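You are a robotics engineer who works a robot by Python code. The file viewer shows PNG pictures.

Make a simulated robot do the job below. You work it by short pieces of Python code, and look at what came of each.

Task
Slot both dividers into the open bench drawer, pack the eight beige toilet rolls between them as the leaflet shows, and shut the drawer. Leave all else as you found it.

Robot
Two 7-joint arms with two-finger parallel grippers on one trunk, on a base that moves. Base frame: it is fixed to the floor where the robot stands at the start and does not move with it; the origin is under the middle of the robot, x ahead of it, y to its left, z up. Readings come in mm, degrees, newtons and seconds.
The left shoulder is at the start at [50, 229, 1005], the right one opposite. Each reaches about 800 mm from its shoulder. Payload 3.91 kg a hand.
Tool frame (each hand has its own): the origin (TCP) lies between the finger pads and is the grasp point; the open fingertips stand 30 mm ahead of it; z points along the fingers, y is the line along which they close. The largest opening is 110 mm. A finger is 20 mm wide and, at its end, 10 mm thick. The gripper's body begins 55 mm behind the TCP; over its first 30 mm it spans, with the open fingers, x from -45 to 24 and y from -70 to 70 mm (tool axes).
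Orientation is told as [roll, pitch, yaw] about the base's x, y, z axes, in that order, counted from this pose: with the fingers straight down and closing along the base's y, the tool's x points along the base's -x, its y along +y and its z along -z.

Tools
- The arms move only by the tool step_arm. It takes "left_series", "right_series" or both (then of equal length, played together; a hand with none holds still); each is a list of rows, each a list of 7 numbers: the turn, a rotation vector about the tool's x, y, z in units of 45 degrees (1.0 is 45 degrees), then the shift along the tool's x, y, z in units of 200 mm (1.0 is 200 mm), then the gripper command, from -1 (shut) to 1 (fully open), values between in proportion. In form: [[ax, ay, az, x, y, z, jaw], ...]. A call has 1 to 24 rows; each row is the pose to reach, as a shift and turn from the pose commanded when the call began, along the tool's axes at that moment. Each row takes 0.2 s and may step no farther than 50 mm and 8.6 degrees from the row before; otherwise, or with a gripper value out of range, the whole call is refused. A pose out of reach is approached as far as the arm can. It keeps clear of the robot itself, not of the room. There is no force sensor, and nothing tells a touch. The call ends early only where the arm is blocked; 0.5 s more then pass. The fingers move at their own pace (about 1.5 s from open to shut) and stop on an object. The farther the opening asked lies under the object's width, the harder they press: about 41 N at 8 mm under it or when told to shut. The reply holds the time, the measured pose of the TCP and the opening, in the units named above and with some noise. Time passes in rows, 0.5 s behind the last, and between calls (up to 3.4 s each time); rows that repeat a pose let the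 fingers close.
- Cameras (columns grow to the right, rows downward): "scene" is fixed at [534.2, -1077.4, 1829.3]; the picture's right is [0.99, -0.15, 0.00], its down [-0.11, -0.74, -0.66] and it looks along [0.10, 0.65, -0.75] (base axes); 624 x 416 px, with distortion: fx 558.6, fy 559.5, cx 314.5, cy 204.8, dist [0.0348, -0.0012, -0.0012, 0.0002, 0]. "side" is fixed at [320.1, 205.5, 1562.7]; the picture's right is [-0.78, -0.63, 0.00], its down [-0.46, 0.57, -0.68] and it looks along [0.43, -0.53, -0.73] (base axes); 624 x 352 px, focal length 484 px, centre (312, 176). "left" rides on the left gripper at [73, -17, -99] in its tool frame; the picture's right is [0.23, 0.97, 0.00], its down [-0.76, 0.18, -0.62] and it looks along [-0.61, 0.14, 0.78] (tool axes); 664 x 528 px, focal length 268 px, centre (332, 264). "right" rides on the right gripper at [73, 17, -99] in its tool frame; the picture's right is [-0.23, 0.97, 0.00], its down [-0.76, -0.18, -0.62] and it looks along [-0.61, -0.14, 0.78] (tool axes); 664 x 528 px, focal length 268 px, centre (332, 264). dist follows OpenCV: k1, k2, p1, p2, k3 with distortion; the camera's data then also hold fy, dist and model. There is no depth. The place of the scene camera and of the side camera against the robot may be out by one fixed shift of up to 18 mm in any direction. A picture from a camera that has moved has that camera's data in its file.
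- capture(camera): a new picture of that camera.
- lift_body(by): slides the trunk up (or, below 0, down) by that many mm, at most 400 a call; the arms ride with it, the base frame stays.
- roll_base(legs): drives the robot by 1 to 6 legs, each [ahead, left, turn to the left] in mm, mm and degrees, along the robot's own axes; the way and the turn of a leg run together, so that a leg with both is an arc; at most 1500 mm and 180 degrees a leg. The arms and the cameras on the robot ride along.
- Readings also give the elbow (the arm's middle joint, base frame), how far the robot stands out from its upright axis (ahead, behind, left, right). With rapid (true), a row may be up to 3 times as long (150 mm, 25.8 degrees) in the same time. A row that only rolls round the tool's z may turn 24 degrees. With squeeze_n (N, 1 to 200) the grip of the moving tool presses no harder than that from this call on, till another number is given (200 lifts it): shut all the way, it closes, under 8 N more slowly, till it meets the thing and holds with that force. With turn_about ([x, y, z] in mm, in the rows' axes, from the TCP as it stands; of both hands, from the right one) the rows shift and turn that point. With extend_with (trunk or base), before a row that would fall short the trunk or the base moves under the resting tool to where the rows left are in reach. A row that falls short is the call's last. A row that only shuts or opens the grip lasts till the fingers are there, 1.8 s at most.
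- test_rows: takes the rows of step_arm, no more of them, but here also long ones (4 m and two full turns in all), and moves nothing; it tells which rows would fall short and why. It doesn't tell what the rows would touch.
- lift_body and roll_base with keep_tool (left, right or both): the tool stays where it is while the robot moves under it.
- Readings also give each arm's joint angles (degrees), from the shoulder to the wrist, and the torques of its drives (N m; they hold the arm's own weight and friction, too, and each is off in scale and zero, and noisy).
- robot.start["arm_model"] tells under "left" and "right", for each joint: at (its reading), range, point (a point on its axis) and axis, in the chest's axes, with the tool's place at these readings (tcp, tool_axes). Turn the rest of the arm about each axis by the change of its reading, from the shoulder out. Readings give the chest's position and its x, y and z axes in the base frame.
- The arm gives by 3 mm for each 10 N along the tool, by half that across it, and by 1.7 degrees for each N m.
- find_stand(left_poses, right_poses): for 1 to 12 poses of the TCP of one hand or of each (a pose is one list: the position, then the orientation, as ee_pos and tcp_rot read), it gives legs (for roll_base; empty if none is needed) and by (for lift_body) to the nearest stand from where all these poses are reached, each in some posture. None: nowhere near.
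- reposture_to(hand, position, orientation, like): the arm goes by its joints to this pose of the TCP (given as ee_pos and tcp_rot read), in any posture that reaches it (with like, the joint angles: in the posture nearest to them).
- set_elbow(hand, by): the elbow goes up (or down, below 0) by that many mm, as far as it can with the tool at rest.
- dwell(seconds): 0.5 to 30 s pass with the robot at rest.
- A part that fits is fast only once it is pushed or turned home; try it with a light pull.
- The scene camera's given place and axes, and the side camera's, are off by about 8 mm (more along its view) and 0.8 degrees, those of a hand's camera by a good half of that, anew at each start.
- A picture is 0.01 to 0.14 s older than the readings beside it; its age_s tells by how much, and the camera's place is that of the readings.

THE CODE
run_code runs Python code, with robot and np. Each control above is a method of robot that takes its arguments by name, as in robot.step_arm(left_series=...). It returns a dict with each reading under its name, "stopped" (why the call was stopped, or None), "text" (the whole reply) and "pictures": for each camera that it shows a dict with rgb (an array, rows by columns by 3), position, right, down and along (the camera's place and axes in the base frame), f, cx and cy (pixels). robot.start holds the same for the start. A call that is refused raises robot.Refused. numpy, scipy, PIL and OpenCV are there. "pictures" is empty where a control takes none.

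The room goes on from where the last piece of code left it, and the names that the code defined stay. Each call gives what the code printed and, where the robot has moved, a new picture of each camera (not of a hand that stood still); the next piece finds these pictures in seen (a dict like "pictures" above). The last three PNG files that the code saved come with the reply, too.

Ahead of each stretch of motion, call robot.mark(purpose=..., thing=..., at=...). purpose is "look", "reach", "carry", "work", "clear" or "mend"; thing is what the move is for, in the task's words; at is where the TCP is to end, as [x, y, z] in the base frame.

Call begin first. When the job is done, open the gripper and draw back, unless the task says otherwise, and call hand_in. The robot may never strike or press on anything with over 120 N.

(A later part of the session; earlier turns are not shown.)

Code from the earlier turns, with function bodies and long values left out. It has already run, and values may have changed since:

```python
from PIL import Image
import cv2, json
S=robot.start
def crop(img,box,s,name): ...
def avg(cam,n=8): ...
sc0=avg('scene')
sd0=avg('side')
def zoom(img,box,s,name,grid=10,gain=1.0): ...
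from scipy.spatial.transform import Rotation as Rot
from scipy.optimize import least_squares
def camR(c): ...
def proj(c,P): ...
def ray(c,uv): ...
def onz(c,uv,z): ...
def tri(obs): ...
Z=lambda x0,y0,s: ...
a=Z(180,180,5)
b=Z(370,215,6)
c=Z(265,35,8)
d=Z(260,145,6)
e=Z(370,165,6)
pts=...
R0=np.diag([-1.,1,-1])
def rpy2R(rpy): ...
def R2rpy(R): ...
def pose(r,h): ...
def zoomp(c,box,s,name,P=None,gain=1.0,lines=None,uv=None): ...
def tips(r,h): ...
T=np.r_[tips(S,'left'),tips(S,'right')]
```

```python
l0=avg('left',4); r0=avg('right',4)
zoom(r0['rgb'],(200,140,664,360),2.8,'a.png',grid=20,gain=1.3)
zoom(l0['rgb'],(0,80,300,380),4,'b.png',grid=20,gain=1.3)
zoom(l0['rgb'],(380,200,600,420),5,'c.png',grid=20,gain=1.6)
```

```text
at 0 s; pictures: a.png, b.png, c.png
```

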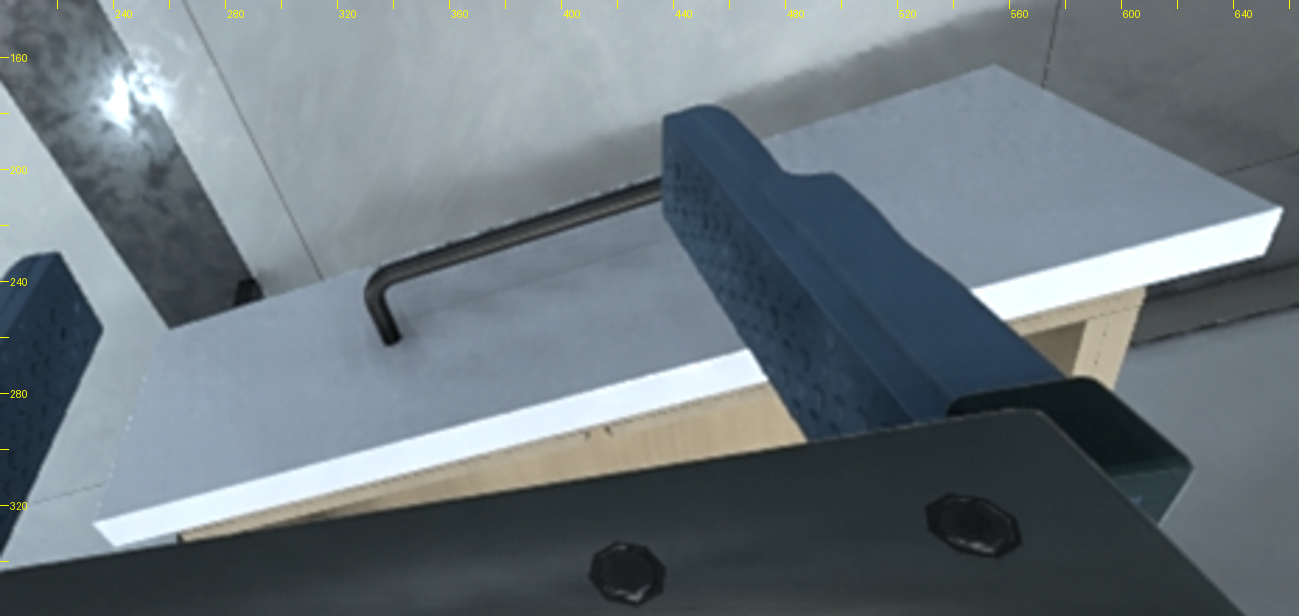

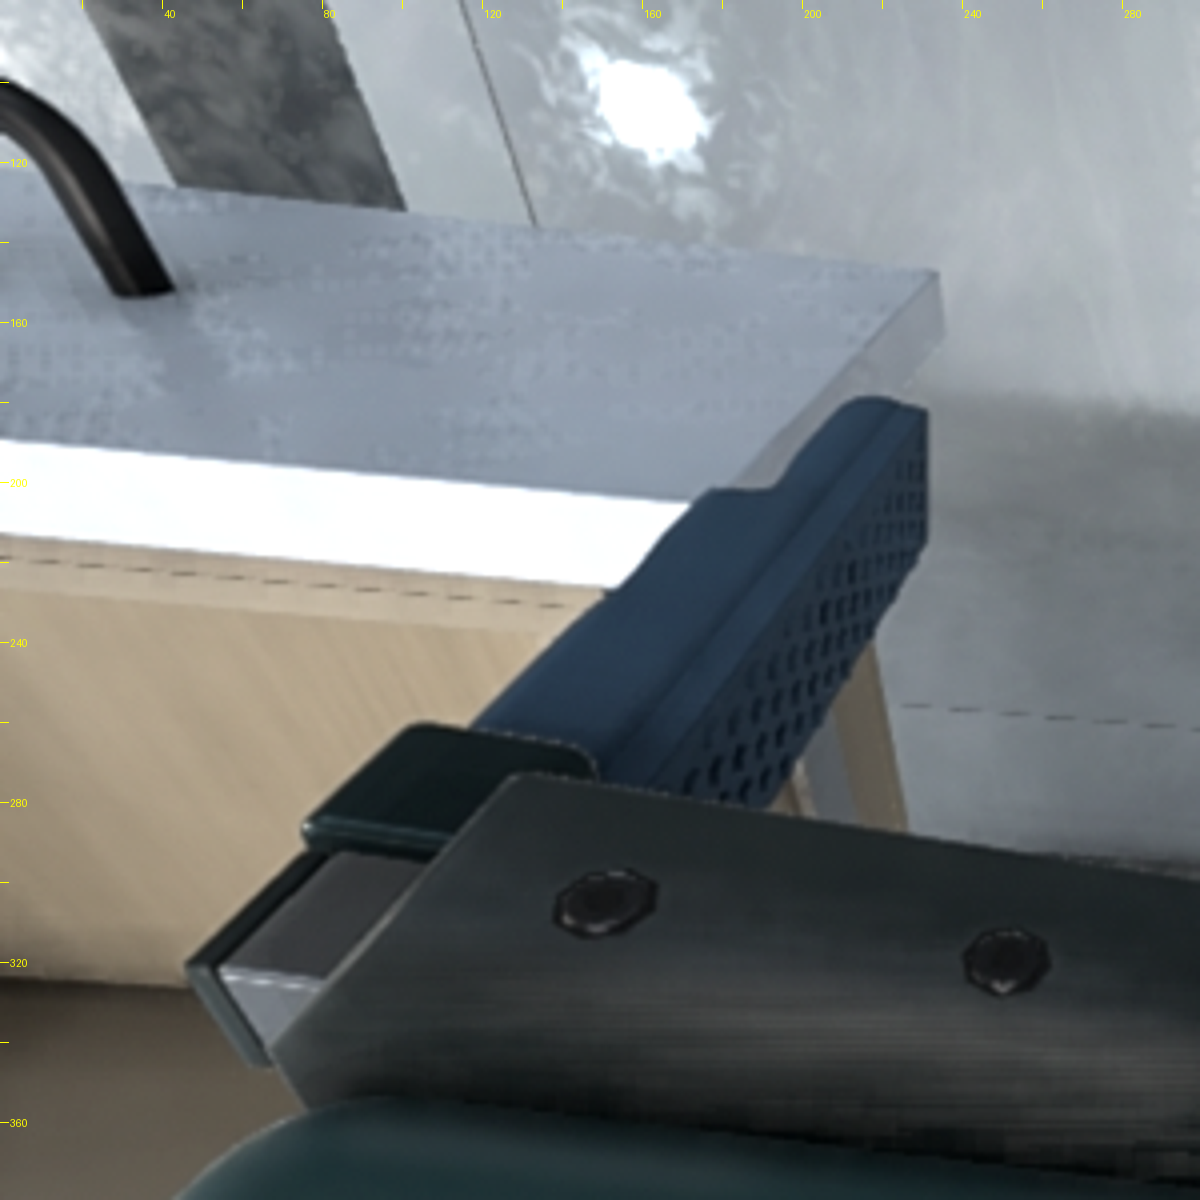

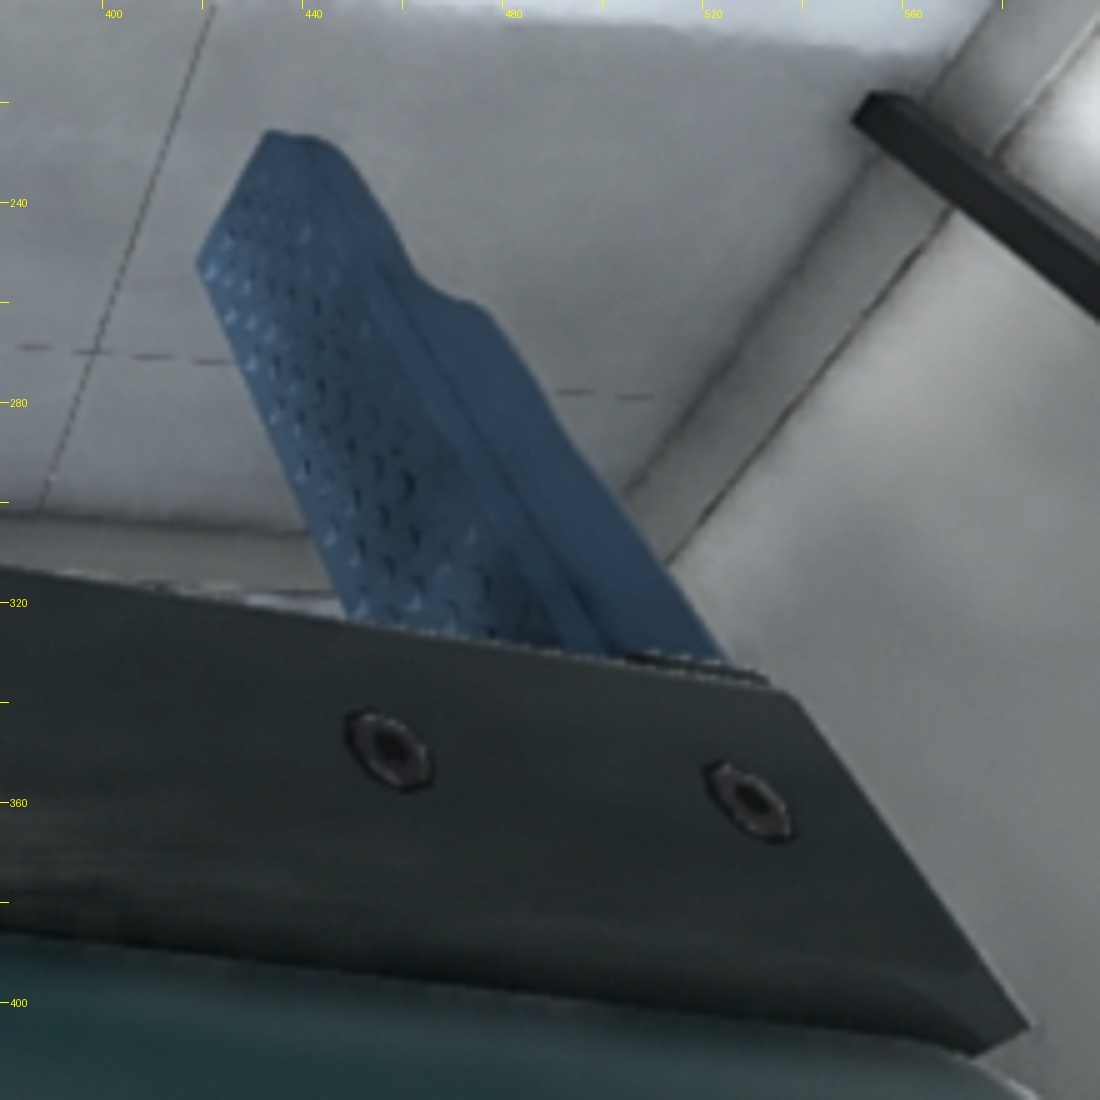

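```python
def avg(cam,n=6):
    ims=[];ps=[];Rs=[];tp={'left':[],'right':[]};tr={'left':[],'right':[]};gw={'left':[],'right':[]}
    for i in range(n):
        r=robot.capture(camera=cam); p=r['pictures'][cam]; ims.append(p['rgb'].astype(float)); ps.append(p['position']); Rs.append(camR(p))
        for h in tp:
            if h+'_ee_pos' in r:
                q,R=pose(r,h); tp[h].append(q); tr[h].append(R); gw[h].append(r[h+'_grip_width'])
    p=dict(p); p['rgb']=np.clip(np.mean(ims,0),0,255).astype(np.uint8); p['position']=np.mean(ps,0)
    R=Rot.from_matrix(np.array(Rs)).mean().as_matrix(); p['right'],p['down'],p['along']=R; p['cam']=cam
    p['tool']={h:(np.mean(tp[h],0),Rot.from_matrix(np.array(tr[h])).mean().as_matrix(),np.mean(gw[h])) for h in tp if tp[h]}
    return p
l0=avg('left',8); r0=avg('right',8); sc0['cam']='scene'; sd0['cam']='side'
print(r0['tool'], r0['position'])
for c_,h in((l0,'left'),(r0,'right')):
    p,R,w=c_['tool'][h]; print(h,R.T@(c_['position']-p), np.round(camR(c_)@R,3).tolist())
rr=[robot.capture(camera='right') for i in range(4)]
for r in rr: print(r['right_ee_pos'],r['right_tcp_rot'],r['pictures']['right']['position'],r['right_grip_width'],r['right_joint torques'])
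```

```text
{} [ 201.8 -392.8  983.4]
Traceback (most recent call last):
  File "code8", line 16, in <module>
    p,R,w=c_['tool'][h]; print(h,R.T@(c_['position']-p), np.round(camR(c_)@R,3).tolist())
          ~~~~~~~~~~^^^
KeyError: 'left'
at 0 s; pictures: none, as the robot has not moved
```

```python
r=robot.capture(camera='right'); print(r.keys()); print(r['text'])
np.set_printoptions(precision=2,suppress=True,linewidth=150)
for c_,h in((l0,'left'),(r0,'right')):
    p,R=pose(S,h); print(h,R.T@(c_['position']-p), np.round(camR(c_)@R,4).tolist())
    m=S['arm_model'][h]; p=np.array(m['tcp'])+S['chest position']; R=np.array(m['tool_axes']).T; print(h,R.T@(c_['position']-p), np.round(camR(c_)@R,4).tolist())
print([x for x in dir(robot) if not x.startswith('_')])
```

```text
dict_keys(['stopped', 'text', 'taken', 'pictures'])
taken
left [ 73.27 -18.23 -97.5 ] [[0.2296, 0.9733, 0.0], [-0.761, 0.1795, -0.6234], [-0.6068, 0.1431, 0.7819]]
left [ 73.6  -17.78 -96.9 ] [[0.2277, 0.9737, 0.0001], [-0.7613, 0.1781, -0.6234], [-0.6071, 0.1419, 0.7819]]
right [ 73.37  18.53 -99.2 ] [[-0.2282, 0.9736, -0.0], [-0.7629, -0.1788, -0.6213], [-0.6049, -0.1418, 0.7835]]
right [ 72.39  17.1  -98.99] [[-0.2277, 0.9737, 0.0001], [-0.7629, -0.1783, -0.6214], [-0.6051, -0.1415, 0.7835]]
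['Refused', 'start']
at 0 s; pictures: none, as the robot has not moved
```

```python
MP={'left':np.array([73,-17.3,-99.]),'right':np.array([73,17.3,-99.])}
MR={'right':np.array([[-0.2277,0.9737,0],[-0.7629,-0.1784,-0.6214],[-0.6051,-0.1415,0.7835]]),
    'left':np.array([[0.2277,0.9737,0],[-0.7629,0.1784,-0.6214],[-0.6051,0.1415,0.7835]])}
for h in MR: 
    U,_,Vt=np.linalg.svd(MR[h]); MR[h]=U@Vt
def adj(c,dl):
    # dl: rotation (deg, camera axes), shift (mm, camera axes)
    c=dict(c); R=camR(c); c['position']=c['position']+dl[3:]@R
    R=Rot.from_rotvec(np.radians(dl[:3])).as_matrix()@R; c['right'],c['down'],c['along']=R; return c
def handcam(h,p,R,base=None):
    c=dict(f=267.5,cx=332.,cy=264.,cam=h) if base is None else dict(base)
    c['position']=p+R@MP[h]; c['right'],c['down'],c['along']=MR[h]@R.T; return c
def toolcam(h): return handcam(h,np.zeros(3),np.eye(3))
def rz(a): return Rot.from_euler('z',a,degrees=True).as_matrix()
PAR={} # name:(init,sigma)
def par(n,v,s): PAR[n]=(np.atleast_1d(np.array(v,float)),np.atleast_1d(np.array(s,float))*np.ones(np.size(v)))
for k in('scene','side'): par(k,np.zeros(6),[.6,.6,.6,9,9,11])
for k in('left','right'): par(k,np.zeros(6),[.35,.35,.35,2.5,2.5,3.5])
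par('dc',[558,-330,777],100); par('dyaw',7.7,10); par('dD',128,30); par('dW',170.5,30); par('dfl',-90,30)
par('pxo',-165,30); par('pxi',-149,30); par('pW',215,30); par('ptop',3,30); par('pbot',-120,50); par('hW',75,30); par('hz',-60,30)
par('zt',896,30); par('Lc',[868,-524],50); par('Lyaw',7.7,10); par('LL',175,30); par('Sc',[809,-532],50); par('Syaw',7.7,10); par('SL',134,30); par('dh',78,20)
def DR(v,x,y,z): return v['dc']+rz(v['dyaw'][0])@np.array([x,y,z],float).ravel()
def g(v,n): return v[n][0]
PT={
'FL':lambda v:DR(v,-g(v,'dD'),g(v,'dW'),0),'BL':lambda v:DR(v,g(v,'dD'),g(v,'dW'),0),'BR':lambda v:DR(v,g(v,'dD'),-g(v,'dW'),0),'FR':lambda v:DR(v,-g(v,'dD'),-g(v,'dW'),0),
'sL':lambda v:DR(v,0,g(v,'dW'),0),'sR':lambda v:DR(v,0,-g(v,'dW'),0),'sB':lambda v:DR(v,g(v,'dD'),0,0),'sF':lambda v:DR(v,-g(v,'dD'),0,0),
'sBbot':lambda v:DR(v,g(v,'dD'),0,g(v,'dfl')),'sLbot':lambda v:DR(v,0,g(v,'dW'),g(v,'dfl')),'sRbot':lambda v:DR(v,0,-g(v,'dW'),g(v,'dfl')),
'pRo':lambda v:DR(v,g(v,'pxo'),-g(v,'pW'),g(v,'ptop')),'pRi':lambda v:DR(v,g(v,'pxi'),-g(v,'pW'),g(v,'ptop')),
'pLo':lambda v:DR(v,g(v,'pxo'),g(v,'pW'),g(v,'ptop')),'pLi':lambda v:DR(v,g(v,'pxi'),g(v,'pW'),g(v,'ptop')),
'pRb':lambda v:DR(v,g(v,'pxo'),-g(v,'pW'),g(v,'pbot')),'pLb':lambda v:DR(v,g(v,'pxo'),g(v,'pW'),g(v,'pbot')),
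'hL':lambda v:DR(v,g(v,'pxo'),g(v,'hW'),g(v,'hz')),'hR':lambda v:DR(v,g(v,'pxo'),-g(v,'hW'),g(v,'hz')),
}
def DV(k,v,x,y,z): return np.r_[v[k+'c'],g(v,'zt')]+rz(g(v,k+'yaw'))@np.array([x,y,z],float)
for k in 'LS':
    PT[k+'+']=lambda v,k=k:DV(k,v,0,g(v,k+'L'),0); PT[k+'-']=lambda v,k=k:DV(k,v,0,-g(v,k+'L'),0)
    PT[k+'+b']=lambda v,k=k:DV(k,v,0,g(v,k+'L'),-g(v,'dh')); PT[k+'-b']=lambda v,k=k:DV(k,v,0,-g(v,k+'L'),-g(v,'dh')); PT[k+'n']=lambda v,k=k:DV(k,v,0,0,0)
OBS=[] # (pic, pointfn or name, uv, sigma)
def free(n,P): par(n,P,200); PT[n]=lambda v,n=n:v[n]
for k,(u,v_) in pts.items():
    if k in('hL','hR'): continue
    if k not in PT: free(k,tri([(sc0,u),(sd0,v_)])[0])
    OBS+= [(sc0,k,u,.5),(sd0,k,v_,.5)]
OBS+=[(sc0,'pLo',a(49,146),.5),(sc0,'pLi',a(83,140),.5),(sc0,'pRb',a(238,1068),.7),(sc0,'sLbot',a(404,270),.7),(sd0,'sRbot',e(255,266),.7),(sc0,'L-b',b(620,1058),.7),(sc0,'S-b',b(382,986),.7)]
f1=Z(200,140,2.8); f2=Z(0,80,4); f3=Z(380,200,5)
OBS+=[(r0,'pRo',f1(93,522),.7),(r0,'pRi',f1(116,546),.7),(r0,'pLo',f1(1283,208),.7),(r0,'pLi',f1(1265,254),.7),(r0,'pLb',f1(995,65),.7),(r0,'pRb',f1(168,329),1),(r0,'hR',f1(392,340),1.),(r0,'sF',f1(597,438),1.),
 (l0,'pLb',f2(936,269),.7),(l0,'hL',f2(146,289),1.5)]
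# fingertips in hand cams
tcR=toolcam('right'); tcL=toolcam('left')
K=lambda P:(lambda v,P=np.array(P,float):P)
OBS+=[(tcR,K([10,55,30]),f1(663,116),1.2),(tcR,K([-10,55,30]),f1(663,213),1.2),(tcR,K([10,-55,30]),f1(58,252),1.2),(tcR,K([-10,-55,30]),f1(104,329),1.2),
      (tcL,K([10,-55,30]),f2(929,409),1.2),(tcL,K([-10,-55,30]),f2(929,543),1.2),(tcL,K([10,55,30]),f3(268,128),1.2),(tcL,K([-10,55,30]),f3(195,265),1.2)]
pl,Rl=pose(S,'left'); pr,Rr=pose(S,'right')
OBS+=[(sc0,K(pl+Rl@[0,-63,30]),Z(130,110,10)(452,825),.8),(sc0,K(pr+Rr@[0,-63,30]),Z(85,240,10)(467,768),.8),(sd0,K(pr+Rr@[0,63,30]),Z(525,200,10)(210,928),.8)]
EXTRA=[]
def solve(verbose=True,thr=1.2):
    names=list(PAR); x0=np.concatenate([PAR[n][0] for n in names]); sg=np.concatenate([PAR[n][1] for n in names])
    idx=np.cumsum([0]+[len(PAR[n][0]) for n in names])
    un=lambda x:{n:x[idx[i]:idx[i+1]] for i,n in enumerate(names)}
    def res(x):
        v=un(x); out=[]; cache={}
        for c_,k,uv,s in OBS:
            if id(c_) not in cache:
                cc=adj(c_,v[c_['cam']])
                if 'nz' in c_: cc=adj(cc,v[c_['nz']])
                cache[id(c_)]=cc
            cc=cache[id(c_)]
            if isinstance(k,tuple): # a line through two points
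                A,B=proj(cc,np.array([(PT[q] if isinstance(q,str) else q)(v) for q in k])); t=(B-A)/np.linalg.norm(B-A); w=uv-A
                out.append(np.array([(t[0]*w[1]-t[1]*w[0])/s,0]))
            else:
                P=(PT[k] if isinstance(k,str) else k)(v); out.append((proj(cc,P)[0]-uv)/s)
        return np.concatenate(out+[(x-x0)/sg]+[np.atleast_1d(f(v)) for f in EXTRA])
    xs=np.concatenate([V[n] if ('V' in globals() and n in V) else PAR[n][0] for n in names])
    s=least_squares(res,xs,loss='soft_l1',f_scale=2); v=un(s.x); sd=un(np.sqrt(np.diag(np.linalg.inv(s.jac.T@s.jac))))
    if verbose:
        r=res(s.x)
        for i,(c_,k,uv,sg_) in enumerate(OBS):
            q=r[2*i:2*i+2]*sg_
            if np.linalg.norm(q)>thr: print('res',i,c_['cam'],k if isinstance(k,str) else '-',q)
        for n in names: print(n,v[n],'+-',sd[n])
    return v
par('nl0',np.zeros(6),[.1,.1,.1,.7,.7,.7]); par('nr0',np.zeros(6),[.1,.1,.1,.7,.7,.7]); l0['nz']='nl0'; r0['nz']='nr0'
V=solve()
```

```text
res 45 scene sLbot [ 0.27 -1.36]
res 54 right pRb [-2.17  0.87]
res 56 right sF [1.2  0.73]
res 60 right - [-0.63  1.98]
res 61 right - [ 0.44 -1.84]
scene [ 0.73 -0.7  -0.28  1.93 -9.38  1.99] +- [0.19 0.2  0.2  4.89 4.45 5.18]
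side [ 0.34  0.18  0.16  1.09 -2.93  2.02] +- [0.19 0.23 0.19 3.95 3.53 3.93]
left [ 0.17  0.1   0.16 -0.67  2.08 -0.61] +- [0.3  0.29 0.22 0.93 0.87 0.85]
right [ 0.1   0.01 -0.18  2.18 -0.42  8.79] +- [0.23 0.22 0.17 0.71 0.69 0.74]
dc [ 568.61 -334.05  764.35] +- [1.48 1.15 1.43]
dyaw [7.37] +- [0.2]
dD [130.17] +- [0.68]
dW [170.69] +- [0.82]
dfl [-93.11] +- [1.54]
pxo [-163.79] +- [0.94]
pxi [-147.17] +- [0.91]
pW [213.47] +- [0.85]
ptop [6.27] +- [0.91]
pbot [-129.62] +- [1.49]
hW [75.6] +- [1.2]
hz [-60.23] +- [1.84]
zt [884.46] +- [1.75]
Lc [ 880.91 -529.38] +- [2.92 2.28]
Lyaw [7.46] +- [0.25]
LL [175.29] +- [0.89]
Sc [ 819.99 -537.26] +- [2.68 2.13]
Syaw [7.56] +- [0.28]
SL [134.36] +- [0.75]
dh [79.47] +- [1.09]
rack+f [ 790.25 -451.33  825.05] +- [2.58 2.1  2.04]
rack-f [ 812.49 -627.08  824.02] +- [2.89 2.39 2.18]
rack+fb [ 790.02 -451.69  801.64] +- [2.59 2.09 2.08]
nl0 [ 0.01  0.01  0.02 -0.13  0.19  0.  ] +- [0.1  0.1  0.1  0.68 0.67 0.69]
nr0 [ 0.01  0.01  0.01  0.06  0.1  -0.3 ] +- [0.1  0.1  0.1  0.66 0.64 0.68]
at 0 s; pictures: none, as the robot has not moved
```

```python
from scipy.spatial import ConvexHull
from scipy.ndimage import map_coordinates, gaussian_filter
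def cal(c_):
    cc=adj(c_,V[c_['cam']])
    return adj(cc,V[c_['nz']]) if 'nz' in c_ else cc
SC=cal(sc0); SD=cal(sd0)
ZT=801.
def rollpts(x,y,yaw,L,W,H,n=2.4,z0=None,N=40):
    z0=ZT if z0 is None else z0
    t=np.linspace(0,2*np.pi,N,endpoint=False); u=np.sign(np.cos(t))*abs(np.cos(t))**(2/n)*W/2; w=np.sign(np.sin(t))*abs(np.sin(t))**(2/n)*H/2+H/2
    P=np.r_[np.c_[np.full(N,L/2),u,w],np.c_[np.full(N,-L/2),u,w]]
    return P@rz(yaw).T+[x,y,z0]
def hull(c_,P):
    q=proj(c_,P); return q[ConvexHull(q).vertices]
def sdist(H,Q):
    A=H;B=np.roll(H,-1,0); t=B-A; t/=np.linalg.norm(t,axis=1)[:,None]; n=np.c_[t[:,1],-t[:,0]]
    return ((Q[:,None,:]-A[None])*n[None]).sum(2).max(1)
def yel(img):
    a=img.astype(float); return (a[...,0]-a[...,2])/(a.sum(2)+30)*3
init={'A':((298,35),-55),'B':((322,60),-5),'C':((360,83),10),'D':((335,125),0),'E':((352,168),85),'F':((494,280),70),'G':((540,235),0),'H':((592,282),25)}
RL={k:list(onz(SC,uv,ZT+32)[:2])+[yw] for k,(uv,yw) in init.items()}
print(RL)
Y1=yel(sc0['rgb']); Y2=yel(sd0['rgb'])
Image.fromarray(np.clip(np.r_[Y1,Y2]*400,0,255).astype(np.uint8)).resize((1248,1536)).save('a.png')
```

```text
{'A': [np.float64(736.7577217397791), np.float64(475.2740420169887), -55], 'B': [np.float64(789.8842024234793), np.float64(333.8091742696199), -5], 'C': [np.float64(879.8983665436201), np.float64(207.82386100086615), 10], 'D': [np.float64(776.0222167077313), np.float64(41.11182800369579), 0], 'E': [np.float64(789.0758016155737), np.float64(-122.72122691705306), 85], 'F': [np.float64(1019.2007346203122), np.float64(-490.85089759703897), 70], 'G': [np.float64(1164.1126786775012), np.float64(-392.6421490141072), 0], 'H': [np.float64(1219.3975967082822), np.float64(-526.2261410887996), 25]}
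at 0 s; pictures: a.png
```

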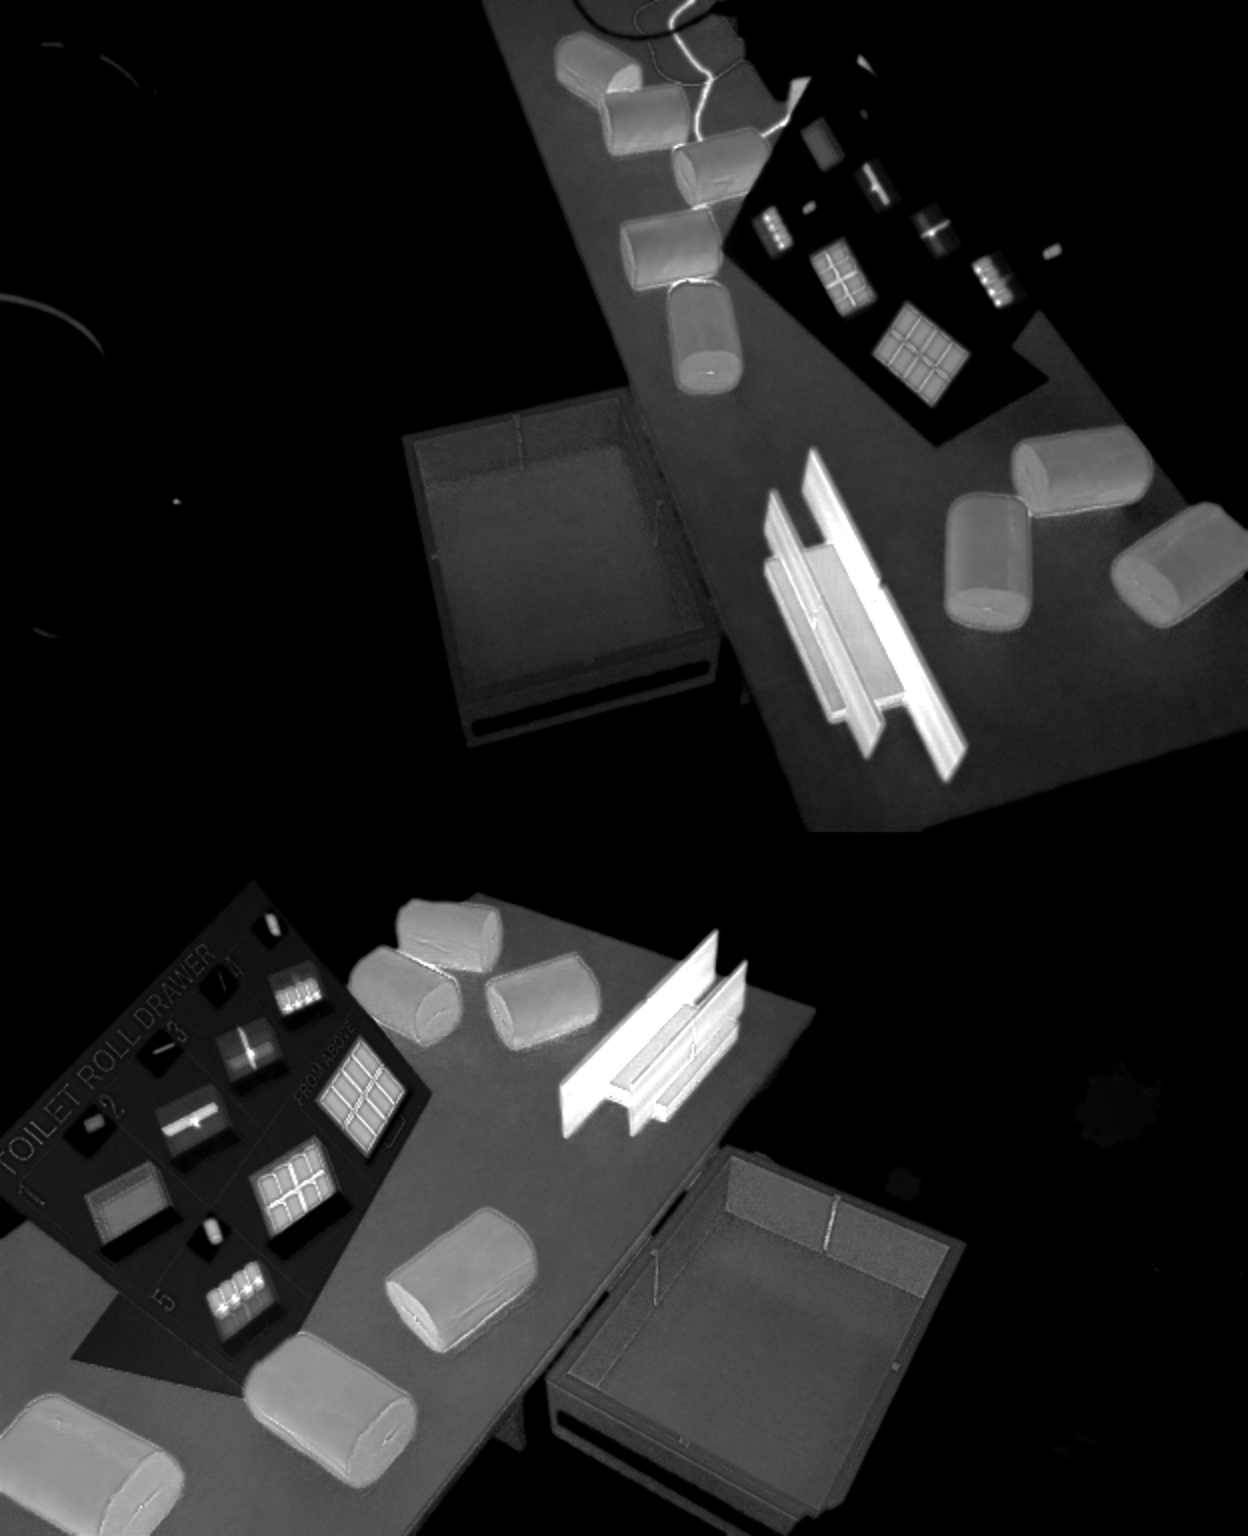

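```python
def feat(img):
    a=img.astype(float); return a[...,0]-0.6*a[...,2]
def edges(c_,F,H,rng,step=2.0,minc=4):
    out=[]
    for A,B in zip(H,np.roll(H,-1,0)):
        l=np.linalg.norm(B-A); t=(B-A)/l; n=np.array([t[1],-t[0]])
        m=int(l/step)+(np.random.rand()<(l/step)%1)
        for s in (np.arange(m)+.5)/max(m,1):
            p=A+(B-A)*s; ds=np.arange(-rng,rng+.01,.25); q=p+ds[:,None]*n
            if q.min()<1 or q[:,0].max()>F.shape[1]-1 or q[:,1].max()>F.shape[0]-1: continue
            f=map_coordinates(F,[q[:,1]-.5,q[:,0]-.5],order=3,prefilter=True) if False else map_coordinates(F,[q[:,1]-.5,q[:,0]-.5],order=1)
            gr=-(f[4:]-f[:-4]); i=np.argmax(gr)
            if gr[i]>minc and 0<i<len(gr)-1: out.append(q[i+2])
    return np.array(out).reshape(-1,2)
DIM=np.array([112,80,66,2.4])
def fitrolls(RL,cams,keys,DIM,fixdim=False,rngs=(7,5,3,2),z0=None):
    Fs=[gaussian_filter(feat(c_['rgb']),.6) for c_ in cams]
    for rng in rngs:
        E=[]
        for k in keys:
            for c_,F in zip(cams,Fs):
                P=rollpts(*RL[k],*DIM,z0=z0)
                if ((P-c_['position'])@c_['along']).min()<30: continue
                q=edges(c_,F,hull(c_,P),rng*c_.get('es',1),step=2*c_.get('es',1))
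                if len(q)>10: E.append((k,c_,q))
        x0=np.r_[DIM,np.concatenate([RL[k] for k in keys])]
        def res(x):
            D=DIM if fixdim else x[:4]
            return np.concatenate([sdist(hull(c_,rollpts(*x[4+3*keys.index(k):7+3*keys.index(k)],*D,z0=z0)),q) for k,c_,q in E]+[(x[:4]-x0[:4])*.01])
        s=least_squares(res,x0,loss='cauchy',f_scale=rng/4)
        if not fixdim: DIM=s.x[:4]
        for i,k in enumerate(keys): RL[k]=s.x[4+3*i:7+3*i]
    return DIM,np.median(abs(s.fun))
print(fitrolls(RL,[SC,SD],list('ABCDEFGH'),DIM,fixdim=True,rngs=(7,7,5)))
DIM,m=fitrolls(RL,[SC,SD],list('ABCDEFGH'),DIM,rngs=(4,3,2)); print(DIM,m)
for k in RL: print(k,RL[k])
def rl_lines(c_,RL,keys,z0=None):
    Ls=[]
    for k in keys:
        P=rollpts(*RL[k],*DIM,z0=z0); Ls+=[np.r_[P[:40],P[:1]],np.r_[P[40:],P[40:41]]]
        q=proj(c_,P); v=ConvexHull(q).vertices; Ls.append(P[np.r_[v,v[0]]])
    return Ls
zoomp(SC,(260,0,624,330),3.5,'a.png',lines=rl_lines(SC,RL,RL.keys()))
zoomp(SD,(0,20,320,352),3.5,'b.png',lines=rl_lines(SD,RL,'CDEFGH'))
```

```text
(array([112. ,  80. ,  66. ,   2.4]), np.float64(0.6888961072153599))
[112.62  77.87  76.11   2.67] 0.27201521049165
A [736.98 458.51 -53.92]
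B [790.29 327.38   3.44]
C [881.05 197.15  13.58]
D [774.96  35.09   6.41]
E [ 785.24 -131.61   85.76]
F [1015.68 -495.45   69.31]
G [1159.27 -398.08    1.6 ]
H [1215.37 -528.62   24.35]
at 0 s; pictures: a.png, b.png
```

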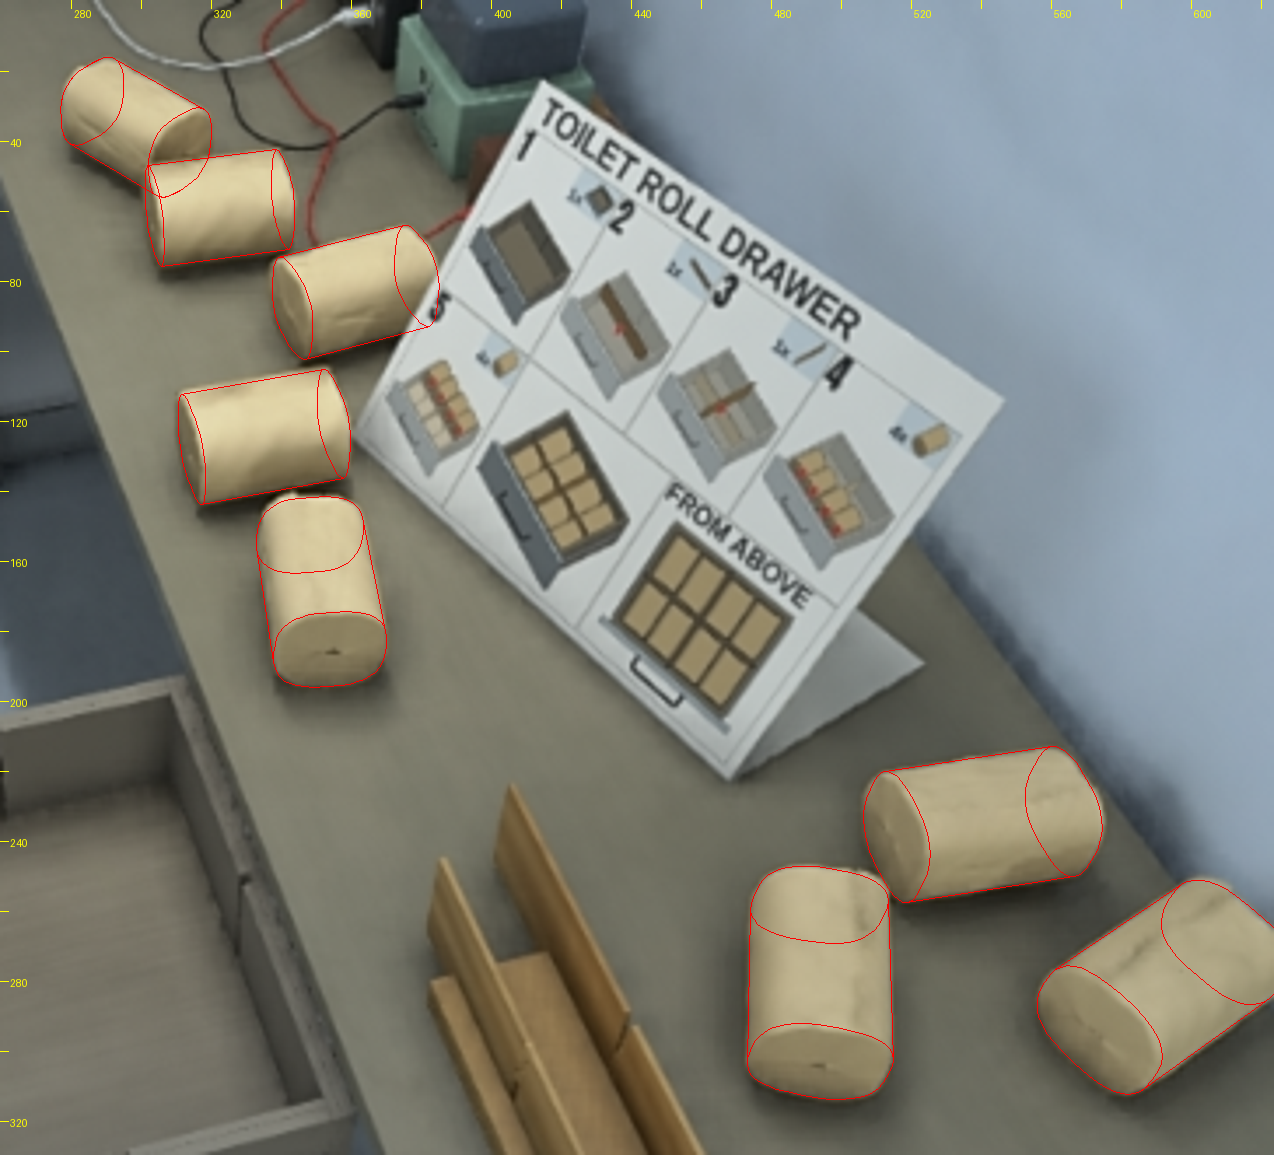

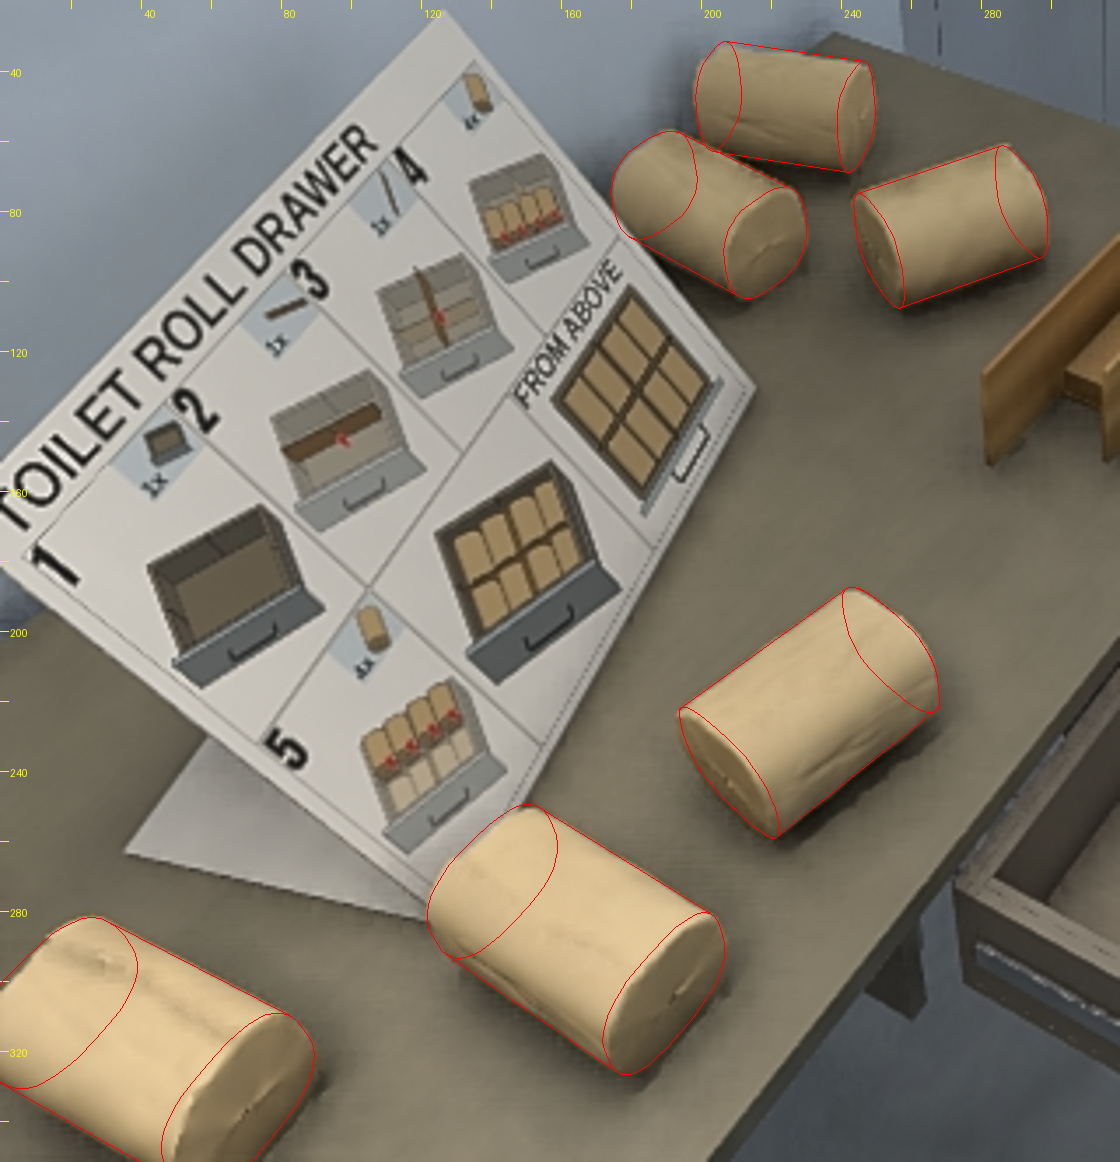

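```python
np.set_printoptions(precision=1,suppress=True,linewidth=150)
def toD(P): return rz(-V['dyaw'][0])@(np.array(P,float)-np.r_[V['dc'][:2],0])
def fromD(P): return rz(V['dyaw'][0])@np.array(P,float)+np.r_[V['dc'][:2],0]
for n,c_,uv in [('corner',SD,(408,88)),('backcorner',SD,(238,30)),('edge',SD,(204,351)),('edge',SC,(241,0)),('edge',SC,(403,415)),('end',SC,(462,415)),('end',SC,(623,366)),('back',SC,(556,200)),('back',SC,(596,251))]:
    P=onz(c_,uv,ZT); print(n,P,toD(P))
A_=Z(350,10,5); B_=Z(0,10,4.5)
for n,u,v_ in [('leaf TR',A_(986,521),B_(572,57)),('leaf BR',A_(592,1066),B_(973,543))]:
    P,r=tri([(SC,u),(SD,v_)]); print(n,P,toD(P),r)
P=onz(SC,A_(55,573),ZT+3); print('leaf BL',P,toD(P))
for z in(1000,1020,1040): P=onz(SC,A_(325,62),z); print('leaf TL',P,toD(P))
P=onz(SC,A_(870,897),ZT+3); print('stand R',P,toD(P)); P=onz(SD,(36,263),ZT+3); print('stand L',P,toD(P))
for n,uv in [('foot toe',(124,362)),('foot heel',(63,370)),('benchleg',(257,139)),('wall',(100,163)),('wall',(280,128))]:
    P=onz(SC,uv,0); print(n,P,toD(P))
for z in (300,400,500,600): print('knee',onz(SC,(155,295),z),onz(SC,(157,220),z))
for k in RL: print(k,toD(np.r_[RL[k][:2],0]),RL[k][2]-V['dyaw'][0])
zoom(sc0['rgb'],(0,0,300,416),3,'a.png',grid=20,gain=1.4)
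```

```text
corner [ 769.  -743.1  801. ] [ 146.3 -431.4  801. ]
backcorner [1312.1 -668.4  801. ] [ 694.4 -427.   801. ]
edge [659.8  61.4 801. ] [141.1 380.5 801. ]
edge [575.8 765.9 801. ] [ 148.2 1089.9  801. ]
edge [ 763.  -725.4  801. ] [ 142.6 -413.1  801. ]
end [ 869.9 -741.6  801. ] [ 246.5 -442.9  801. ]
end [1208.4 -696.8  801. ] [ 587.9 -441.8  801. ]
back [1266.9 -275.3  801. ] [700.1 -31.4 801. ]
back [1289.2 -433.   801. ] [ 701.9 -190.6  801. ]
leaf TR [1165.3 -250.1 1062.8] [ 602.6    6.7 1062.8] [np.float64(0.8109533371117085), np.float64(0.8109533371118368)]
leaf BR [1030.5 -315.   804.4] [460.6 -40.4 804.4] [np.float64(0.34189230480058397), np.float64(0.3418923048004221)]
leaf BL [854.1  64.  804. ] [334.2 358.2 804. ]
leaf TL [1024.2  229.  1000. ] [ 524.   499.9 1000. ]
leaf TL [1012.5  197.8 1020. ] [ 508.5  470.5 1020. ]
leaf TL [1000.8  166.7 1040. ] [ 492.9  441.1 1040. ]
stand R [1202.2 -232.8  804. ] [641.3  19.1 804. ]
stand L [1021.3  143.8  804. ] [510.2 415.8 804. ]
foot toe [  31.4 -131.3    0. ] [-506.8  270.     0. ]
foot heel [-170.3 -127.5    0. ] [-706.3  299.6    0. ]
benchleg [587.4 922.9   0. ] [ 179.9 1244.2    0. ]
wall [-134.6  868.9    0. ] [-543.  1283.2    0. ]
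wall [705.4 984.1   0. ] [ 304.7 1289.7    0. ]
knee [195.8 -71.9 300. ] [194.8 235.6 300. ]
knee [ 218.  -136.9  400. ] [217.2 150.5 400. ]
knee [ 240.3 -201.9  500. ] [239.5  65.4 500. ]
knee [ 262.6 -266.9  600. ] [261.8 -19.6 600. ]
A [268.7 764.4   0. ] -61.293918011354954
B [304.7 627.5   0. ] -3.9271423214482497
C [378.  486.7   0. ] 6.209850241163999
D [252.  339.6   0. ] -0.9637673645290752
E [240.8 173.    0. ] 78.3938829094061
F [ 422.7 -217.4    0. ] 61.93936582658163
G [ 577.6 -139.3    0. ] -5.767625773468112
H [ 616.5 -275.9    0. ] 16.97933591175807
at 0 s; pictures: a.png
```

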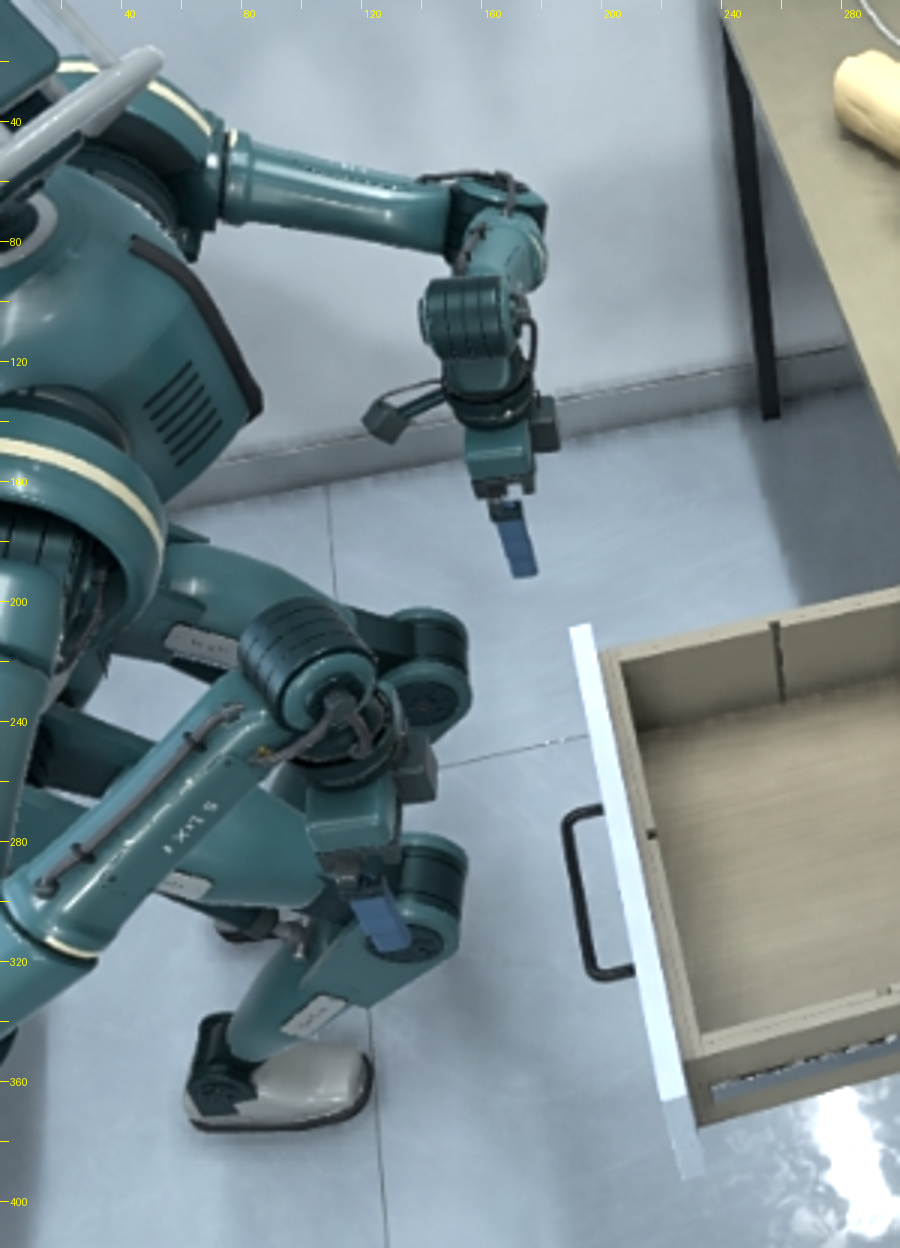

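```python
AM=S['arm_model']
def fk(h,q):
    m=AM[h]; R=np.eye(3); t=np.zeros(3); pts_=[];ax=[]
    for i in range(7):
        p=np.array(m['point'][i]); a_=np.array(m['axis'][i]); a_=a_/np.linalg.norm(a_)
        pts_.append(R@p+t); ax.append(R@a_)
        Ri=Rot.from_rotvec(a_*np.radians(q[i]-m['at'][i])).as_matrix()
        t=R@(p-Ri@p)+t; R=R@Ri
    return R@np.array(m['tcp'])+t, R@np.array(m['tool_axes']).T, np.array(pts_), np.array(ax)
for h in AM:
    P=np.array(AM[h]['point']); print(h,np.linalg.norm(P[3]-P[1]),np.linalg.norm(P[5]-P[3]), np.linalg.norm(fk(h,[0,0,0,2,0,0,0])[2][5]-P[1])); print(fk(h,[0,0,0,90,0,0,0])[:2])
YD=V['dyaw'][0]
def TR(yaw,pitch=0,roll=0):
    # tool orientation, yaw in drawer frame; pitch>0 tips the fingers toward the yaw direction
    return rz(YD+yaw)@Rot.from_euler('y',-pitch,degrees=True).as_matrix()@Rot.from_euler('x',roll,degrees=True).as_matrix()@R0
def PZ(PD,R): return list(map(float,np.r_[fromD(PD),R2rpy(R)]))
tests={'div':[PZ([285,-234,880],TR(90)),PZ([0,0,750],TR(90))],
'H':[PZ([617,-276,875],TR(17))],'G':[PZ([578,-139,875],TR(-6))],
'GHd':[PZ([617,-276,875],TR(17)),PZ([578,-139,875],TR(-6)),PZ([-66,-128,746],TR(0))],
'GHd30':[PZ([617,-276,875],TR(17,30)),PZ([578,-139,875],TR(-6,30)),PZ([-66,-128,746],TR(0,30))],
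'C':[PZ([378,487,875],TR(6))]}
for k,v_ in tests.items():
    for h in('left','right'):
        try:
            r=robot.find_stand(**{h+'_poses':v_}); print(k,h,r['text'])
        except Exception as ex: print(k,h,'EX',ex)
```

```text
left 310.642897874714 300.6801622987456 610.6210200806682
(array([ 560.,  229., -330.]), array([[-0., -0.,  1.],
       [ 0.,  1.,  0.],
       [-1.,  0., -0.]]))
right 310.67145024929465 300.71855612848367 610.6852866497777
(array([ 560. , -228.9, -330. ]), array([[-0., -0.,  1.],
       [ 0.,  1.,  0.],
       [-1.,  0., -0.]]))
div left legs: [[375.0, -750.0, 0.0]]
by: -100.0
div right legs: [[450.0, 75.0, 0.0], [0.0, 0.0, 30.0]]
by: -100.0
H left legs: [[825.0, -1050.0, 0.0]]
by: 0.0
H right legs: [[900.0, -1050.0, 0.0], [0.0, 0.0, 90.0]]
by: 0.0
G left legs: [[900.0, -1050.0, 0.0]]
by: 0.0
G right legs: [[450.0, -750.0, 0.0], [0.0, 0.0, 90.0]]
by: 0.0
GHd left legs: [[825.0, -1050.0, 0.0]]
by: 0.0
GHd right legs: [[450.0, -750.0, 0.0], [0.0, 0.0, 90.0]]
by: 100.0
GHd30 left legs: [[450.0, -750.0, 0.0], [0.0, 0.0, -60.0]]
by: -100.0
GHd30 right legs: [[450.0, -750.0, 0.0], [0.0, 0.0, 90.0]]
by: 200.0
C left legs: [[375.0, 75.0, 0.0]]
by: 0.0
C right legs: [[375.0, 300.0, 0.0]]
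by: 0.0
at 0 s; pictures: scene, side
```

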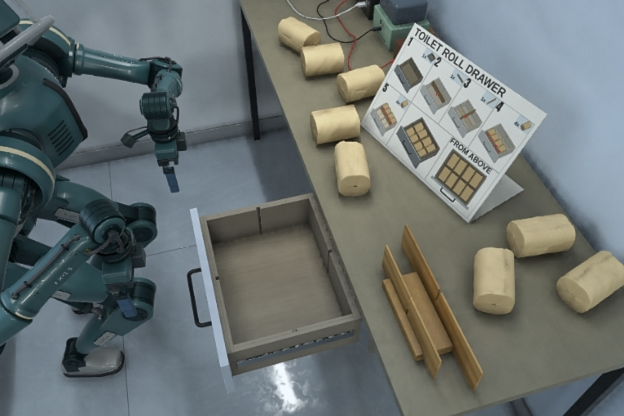

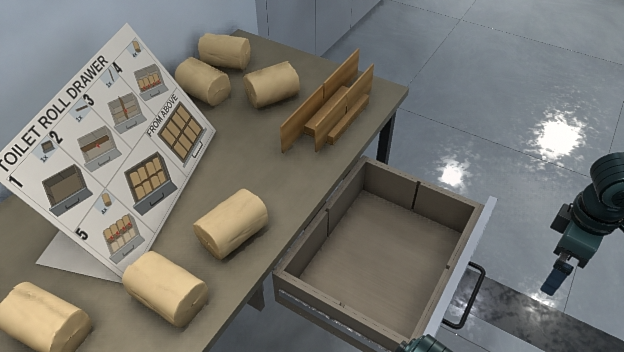

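```python
RNG=np.array(AM['right']['range'])
def ik(h,p,R,q0,w=0.02,it=60,qref=None):
    q=np.array(q0,float); mid=RNG.mean(1); half=(RNG[:,1]-RNG[:,0])/2
    for i in range(it):
        pp,RR,P,A=fk(h,q)
        e_=np.r_[p-pp,Rot.from_matrix(R@RR.T).as_rotvec()*300]
        J=np.r_[np.cross(A,pp-P).T,A.T*300]
        Ji=J.T@np.linalg.inv(J@J.T+25*np.eye(6))
        u=(q-mid)/half; gr=-(u**5)*0.15 if qref is None else np.radians(qref-q)*.1
        dq=Ji@e_+(np.eye(7)-np.linalg.pinv(J)@J)@gr*(i<it-8)
        dq*=min(1,.3/np.abs(dq).max()) if np.abs(dq).max()>0 else 1
        q=np.clip(q+np.degrees(dq),RNG[:,0],RNG[:,1])
    pp,RR,P,A=fk(h,q)
    return q,np.linalg.norm(p-pp)+np.linalg.norm(Rot.from_matrix(R@RR.T).as_rotvec())*300,P
def chestpose(xD,yD,hD,z): return fromD([xD,yD,z]),rz(YD+hD)
def ikD(h,st,PD,R,q0):
    c_,Rc=chestpose(*st); q,er,P=ik(h,Rc.T@(fromD(PD)-c_),Rc.T@R,q0,it=40)
    return q,er,toD(Rc@P[3]+c_)
q0=np.array(S['right_joint angles'])
poses={'L':([285,-210,880],TR(-90)),'Lup':([285,-210,985],TR(-90)),'Lhov':([0,25,900],TR(-90)),'Lin':([0,25,746],TR(-90)),
'S':([223,-204,880],TR(-90)),'Sin':([-30,0,746],TR(0)),
'E':([241,173,875],TR(78)),'E2':([241,173,875],TR(-102)),'D':([252,340,875],TR(0)),'C':([378,487,875],TR(6)),'B':([305,627,875],TR(-4)),'A':([269,764,875],TR(-61)),'A2':([269,764,875],TR(119)),
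'FLo':([-66,120,746],TR(0)),'FLoh':([-66,120,960],TR(0)),'FRo':([-66,-120,746],TR(0)),'BLo':([66,120,746],TR(0))}
for st in [(-100,470,10,1200),(-110,540,10,1200)]:
    print(st)
    for k,(PD,R) in poses.items():
        q,er,el=ikD('right',st,PD,R,q0); print('  ',k,q,round(er,1),el)
```

```text
(-100, 470, 10, 1200)
   L [-12.2  72.3  18.1  52.5  73.1 -83.6  58.8] 0.0 [  40.4  -39.5 1109.4]
   Lup [-25.6  77.6  41.2  59.2  72.5 -96.9  61.2] 0.0 [  32.5  -49.5 1144.8]
   Lhov [ -55.7    3.2   71.4  138.5   55.4 -105.4   62.7] 0.0 [-252.2  173.6 1021. ]
   Lin [-46.   -4.1  54.8 117.9  34.1 -85.5  50.9] 0.0 [-224.1  221.5  976.1]
   S [-29.8  60.   47.4  67.4  61.  -91.9  57.7] 0.0 [ -21.3  -28.7 1069.7]
   Sin [-46.8  -4.5  60.4 113.9  37.6 -84.6 -45.9] 0.0 [-228.2  221.9  980.1]
   E [-42.3 109.4   3.  129.4  73.7 -49.6 -14.6] 0.0 [ 123.2  -19.7 1263.5]
   E2 [-12.8  79.7 -12.3 129.4  65.7 -77.6 154. ] 0.0 [  47.5  -45.5 1137.4]
   D [-66.  147.   31.2 127.   78.  -42.3  99.1] 9.3 [ 262.7  138.8 1292.4]
   C [-66.  147.   49.7  94.2 102.  -51.2  73.7] 277.3 [ 262.7  143.  1297.3]
   B [-66.  147.   59.3  99.4  94.7 -54.3 108.1] 466.6 [ 262.3  144.5 1300.2]
   A [-66.  147.   64.8  97.6  91.9 -57.2 172. ] 640.1 [ 261.9  145.2 1301.9]
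   A2 [-66.  147.   64.9  97.4  92.7 -55.6  -0.2] 675.3 [ 261.9  145.3 1302. ]
   FLo [-64.1 -17.9  40.3 128.6  30.7 -69.8 -35.8] 0.0 [-283.7  289.5 1055.7]
   FLoh [ -60.4  -23.    88.   144.    66.1 -109.6  -39.3] 136.2 [-279.5  310.1 1054.5]
   FRo [-41.7   9.4  74.3  89.8  42.5 -86.2 -62.2] 0.0 [-193.2  150.3  970.4]
   BLo [-52.1   9.6  27.  127.6  27.  -81.3  -4.8] 0.0 [-226.1  153.8  999.1]
(-110, 540, 10, 1200)
   L [ 65.5  66.  -14.4   2.   36.9 -77.8  26.4] 88.6 [ 152.8   68.3 1163.3]
   Lup [-66.  105.9  19.1  13.1 147.  -82.9  32.5] 101.0 [ 120.2   47.2 1219.9]
   Lhov [ -54.    13.2   75.3  124.7   57.8 -105.3   58.2] 0.0 [-239.3  193.5 1021. ]
   Lin [-40.7   5.1  61.8 106.1  37.3 -88.3  45. ] 0.0 [-203.3  245.2  960.8]
   S [ -4.3  71.6  22.2  33.9  65.4 -84.3  40.8] 0.0 [  42.    33.1 1108.3]
   Sin [-42.5   6.   65.8 101.4  40.5 -86.7 -50.5] 0.0 [-210.2  238.6  968.5]
   E [-36.2  67.5  20.6 122.   65.3 -85.2 -45.9] 0.0 [ -21.2   29.6 1098.4]
   E2 [-32.2  62.9  19.8 122.   62.7 -89.8 131.9] 0.0 [ -27.9   38.7 1075.3]
   D [-60.9 134.5  22.  127.7  77.3 -41.7  85.4] 0.0 [ 217.   145.8 1291.9]
   C [-66.  147.   43.6  95.5 103.8 -48.6  65.6] 180.5 [ 252.8  211.7 1295.5]
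   B [-66.  147.   55.5 101.8  94.7 -53.  102. ] 360.3 [ 252.5  214.  1299. ]
   A [-66.  147.   62.4  99.6  92.8 -55.4 172. ] 558.6 [ 252.1  215.  1301.2]
   A2 [-66.  147.   62.5  99.6  93.  -55.2  -5.9] 567.9 [ 252.1  215.  1301.2]
   FLo [-52.7 -13.2  55.8 120.8  36.2 -79.6 -45.3] 0.0 [-263.2  336.1 1005.8]
   FLoh [ -61.5   -6.8   88.3  144.    69.4 -110.5  -33.5] 24.8 [-292.2  292.5 1051.6]
   FRo [-39.7  22.4  75.4  71.8  44.1 -84.  -67.1] 0.0 [-169.   158.8  981.8]
   BLo [-46.2  10.2  39.5 119.   33.8 -84.9 -17.6] 0.0 [-214.1  220.5  979.4]
at 0 s; pictures: none, as the robot has not moved
```

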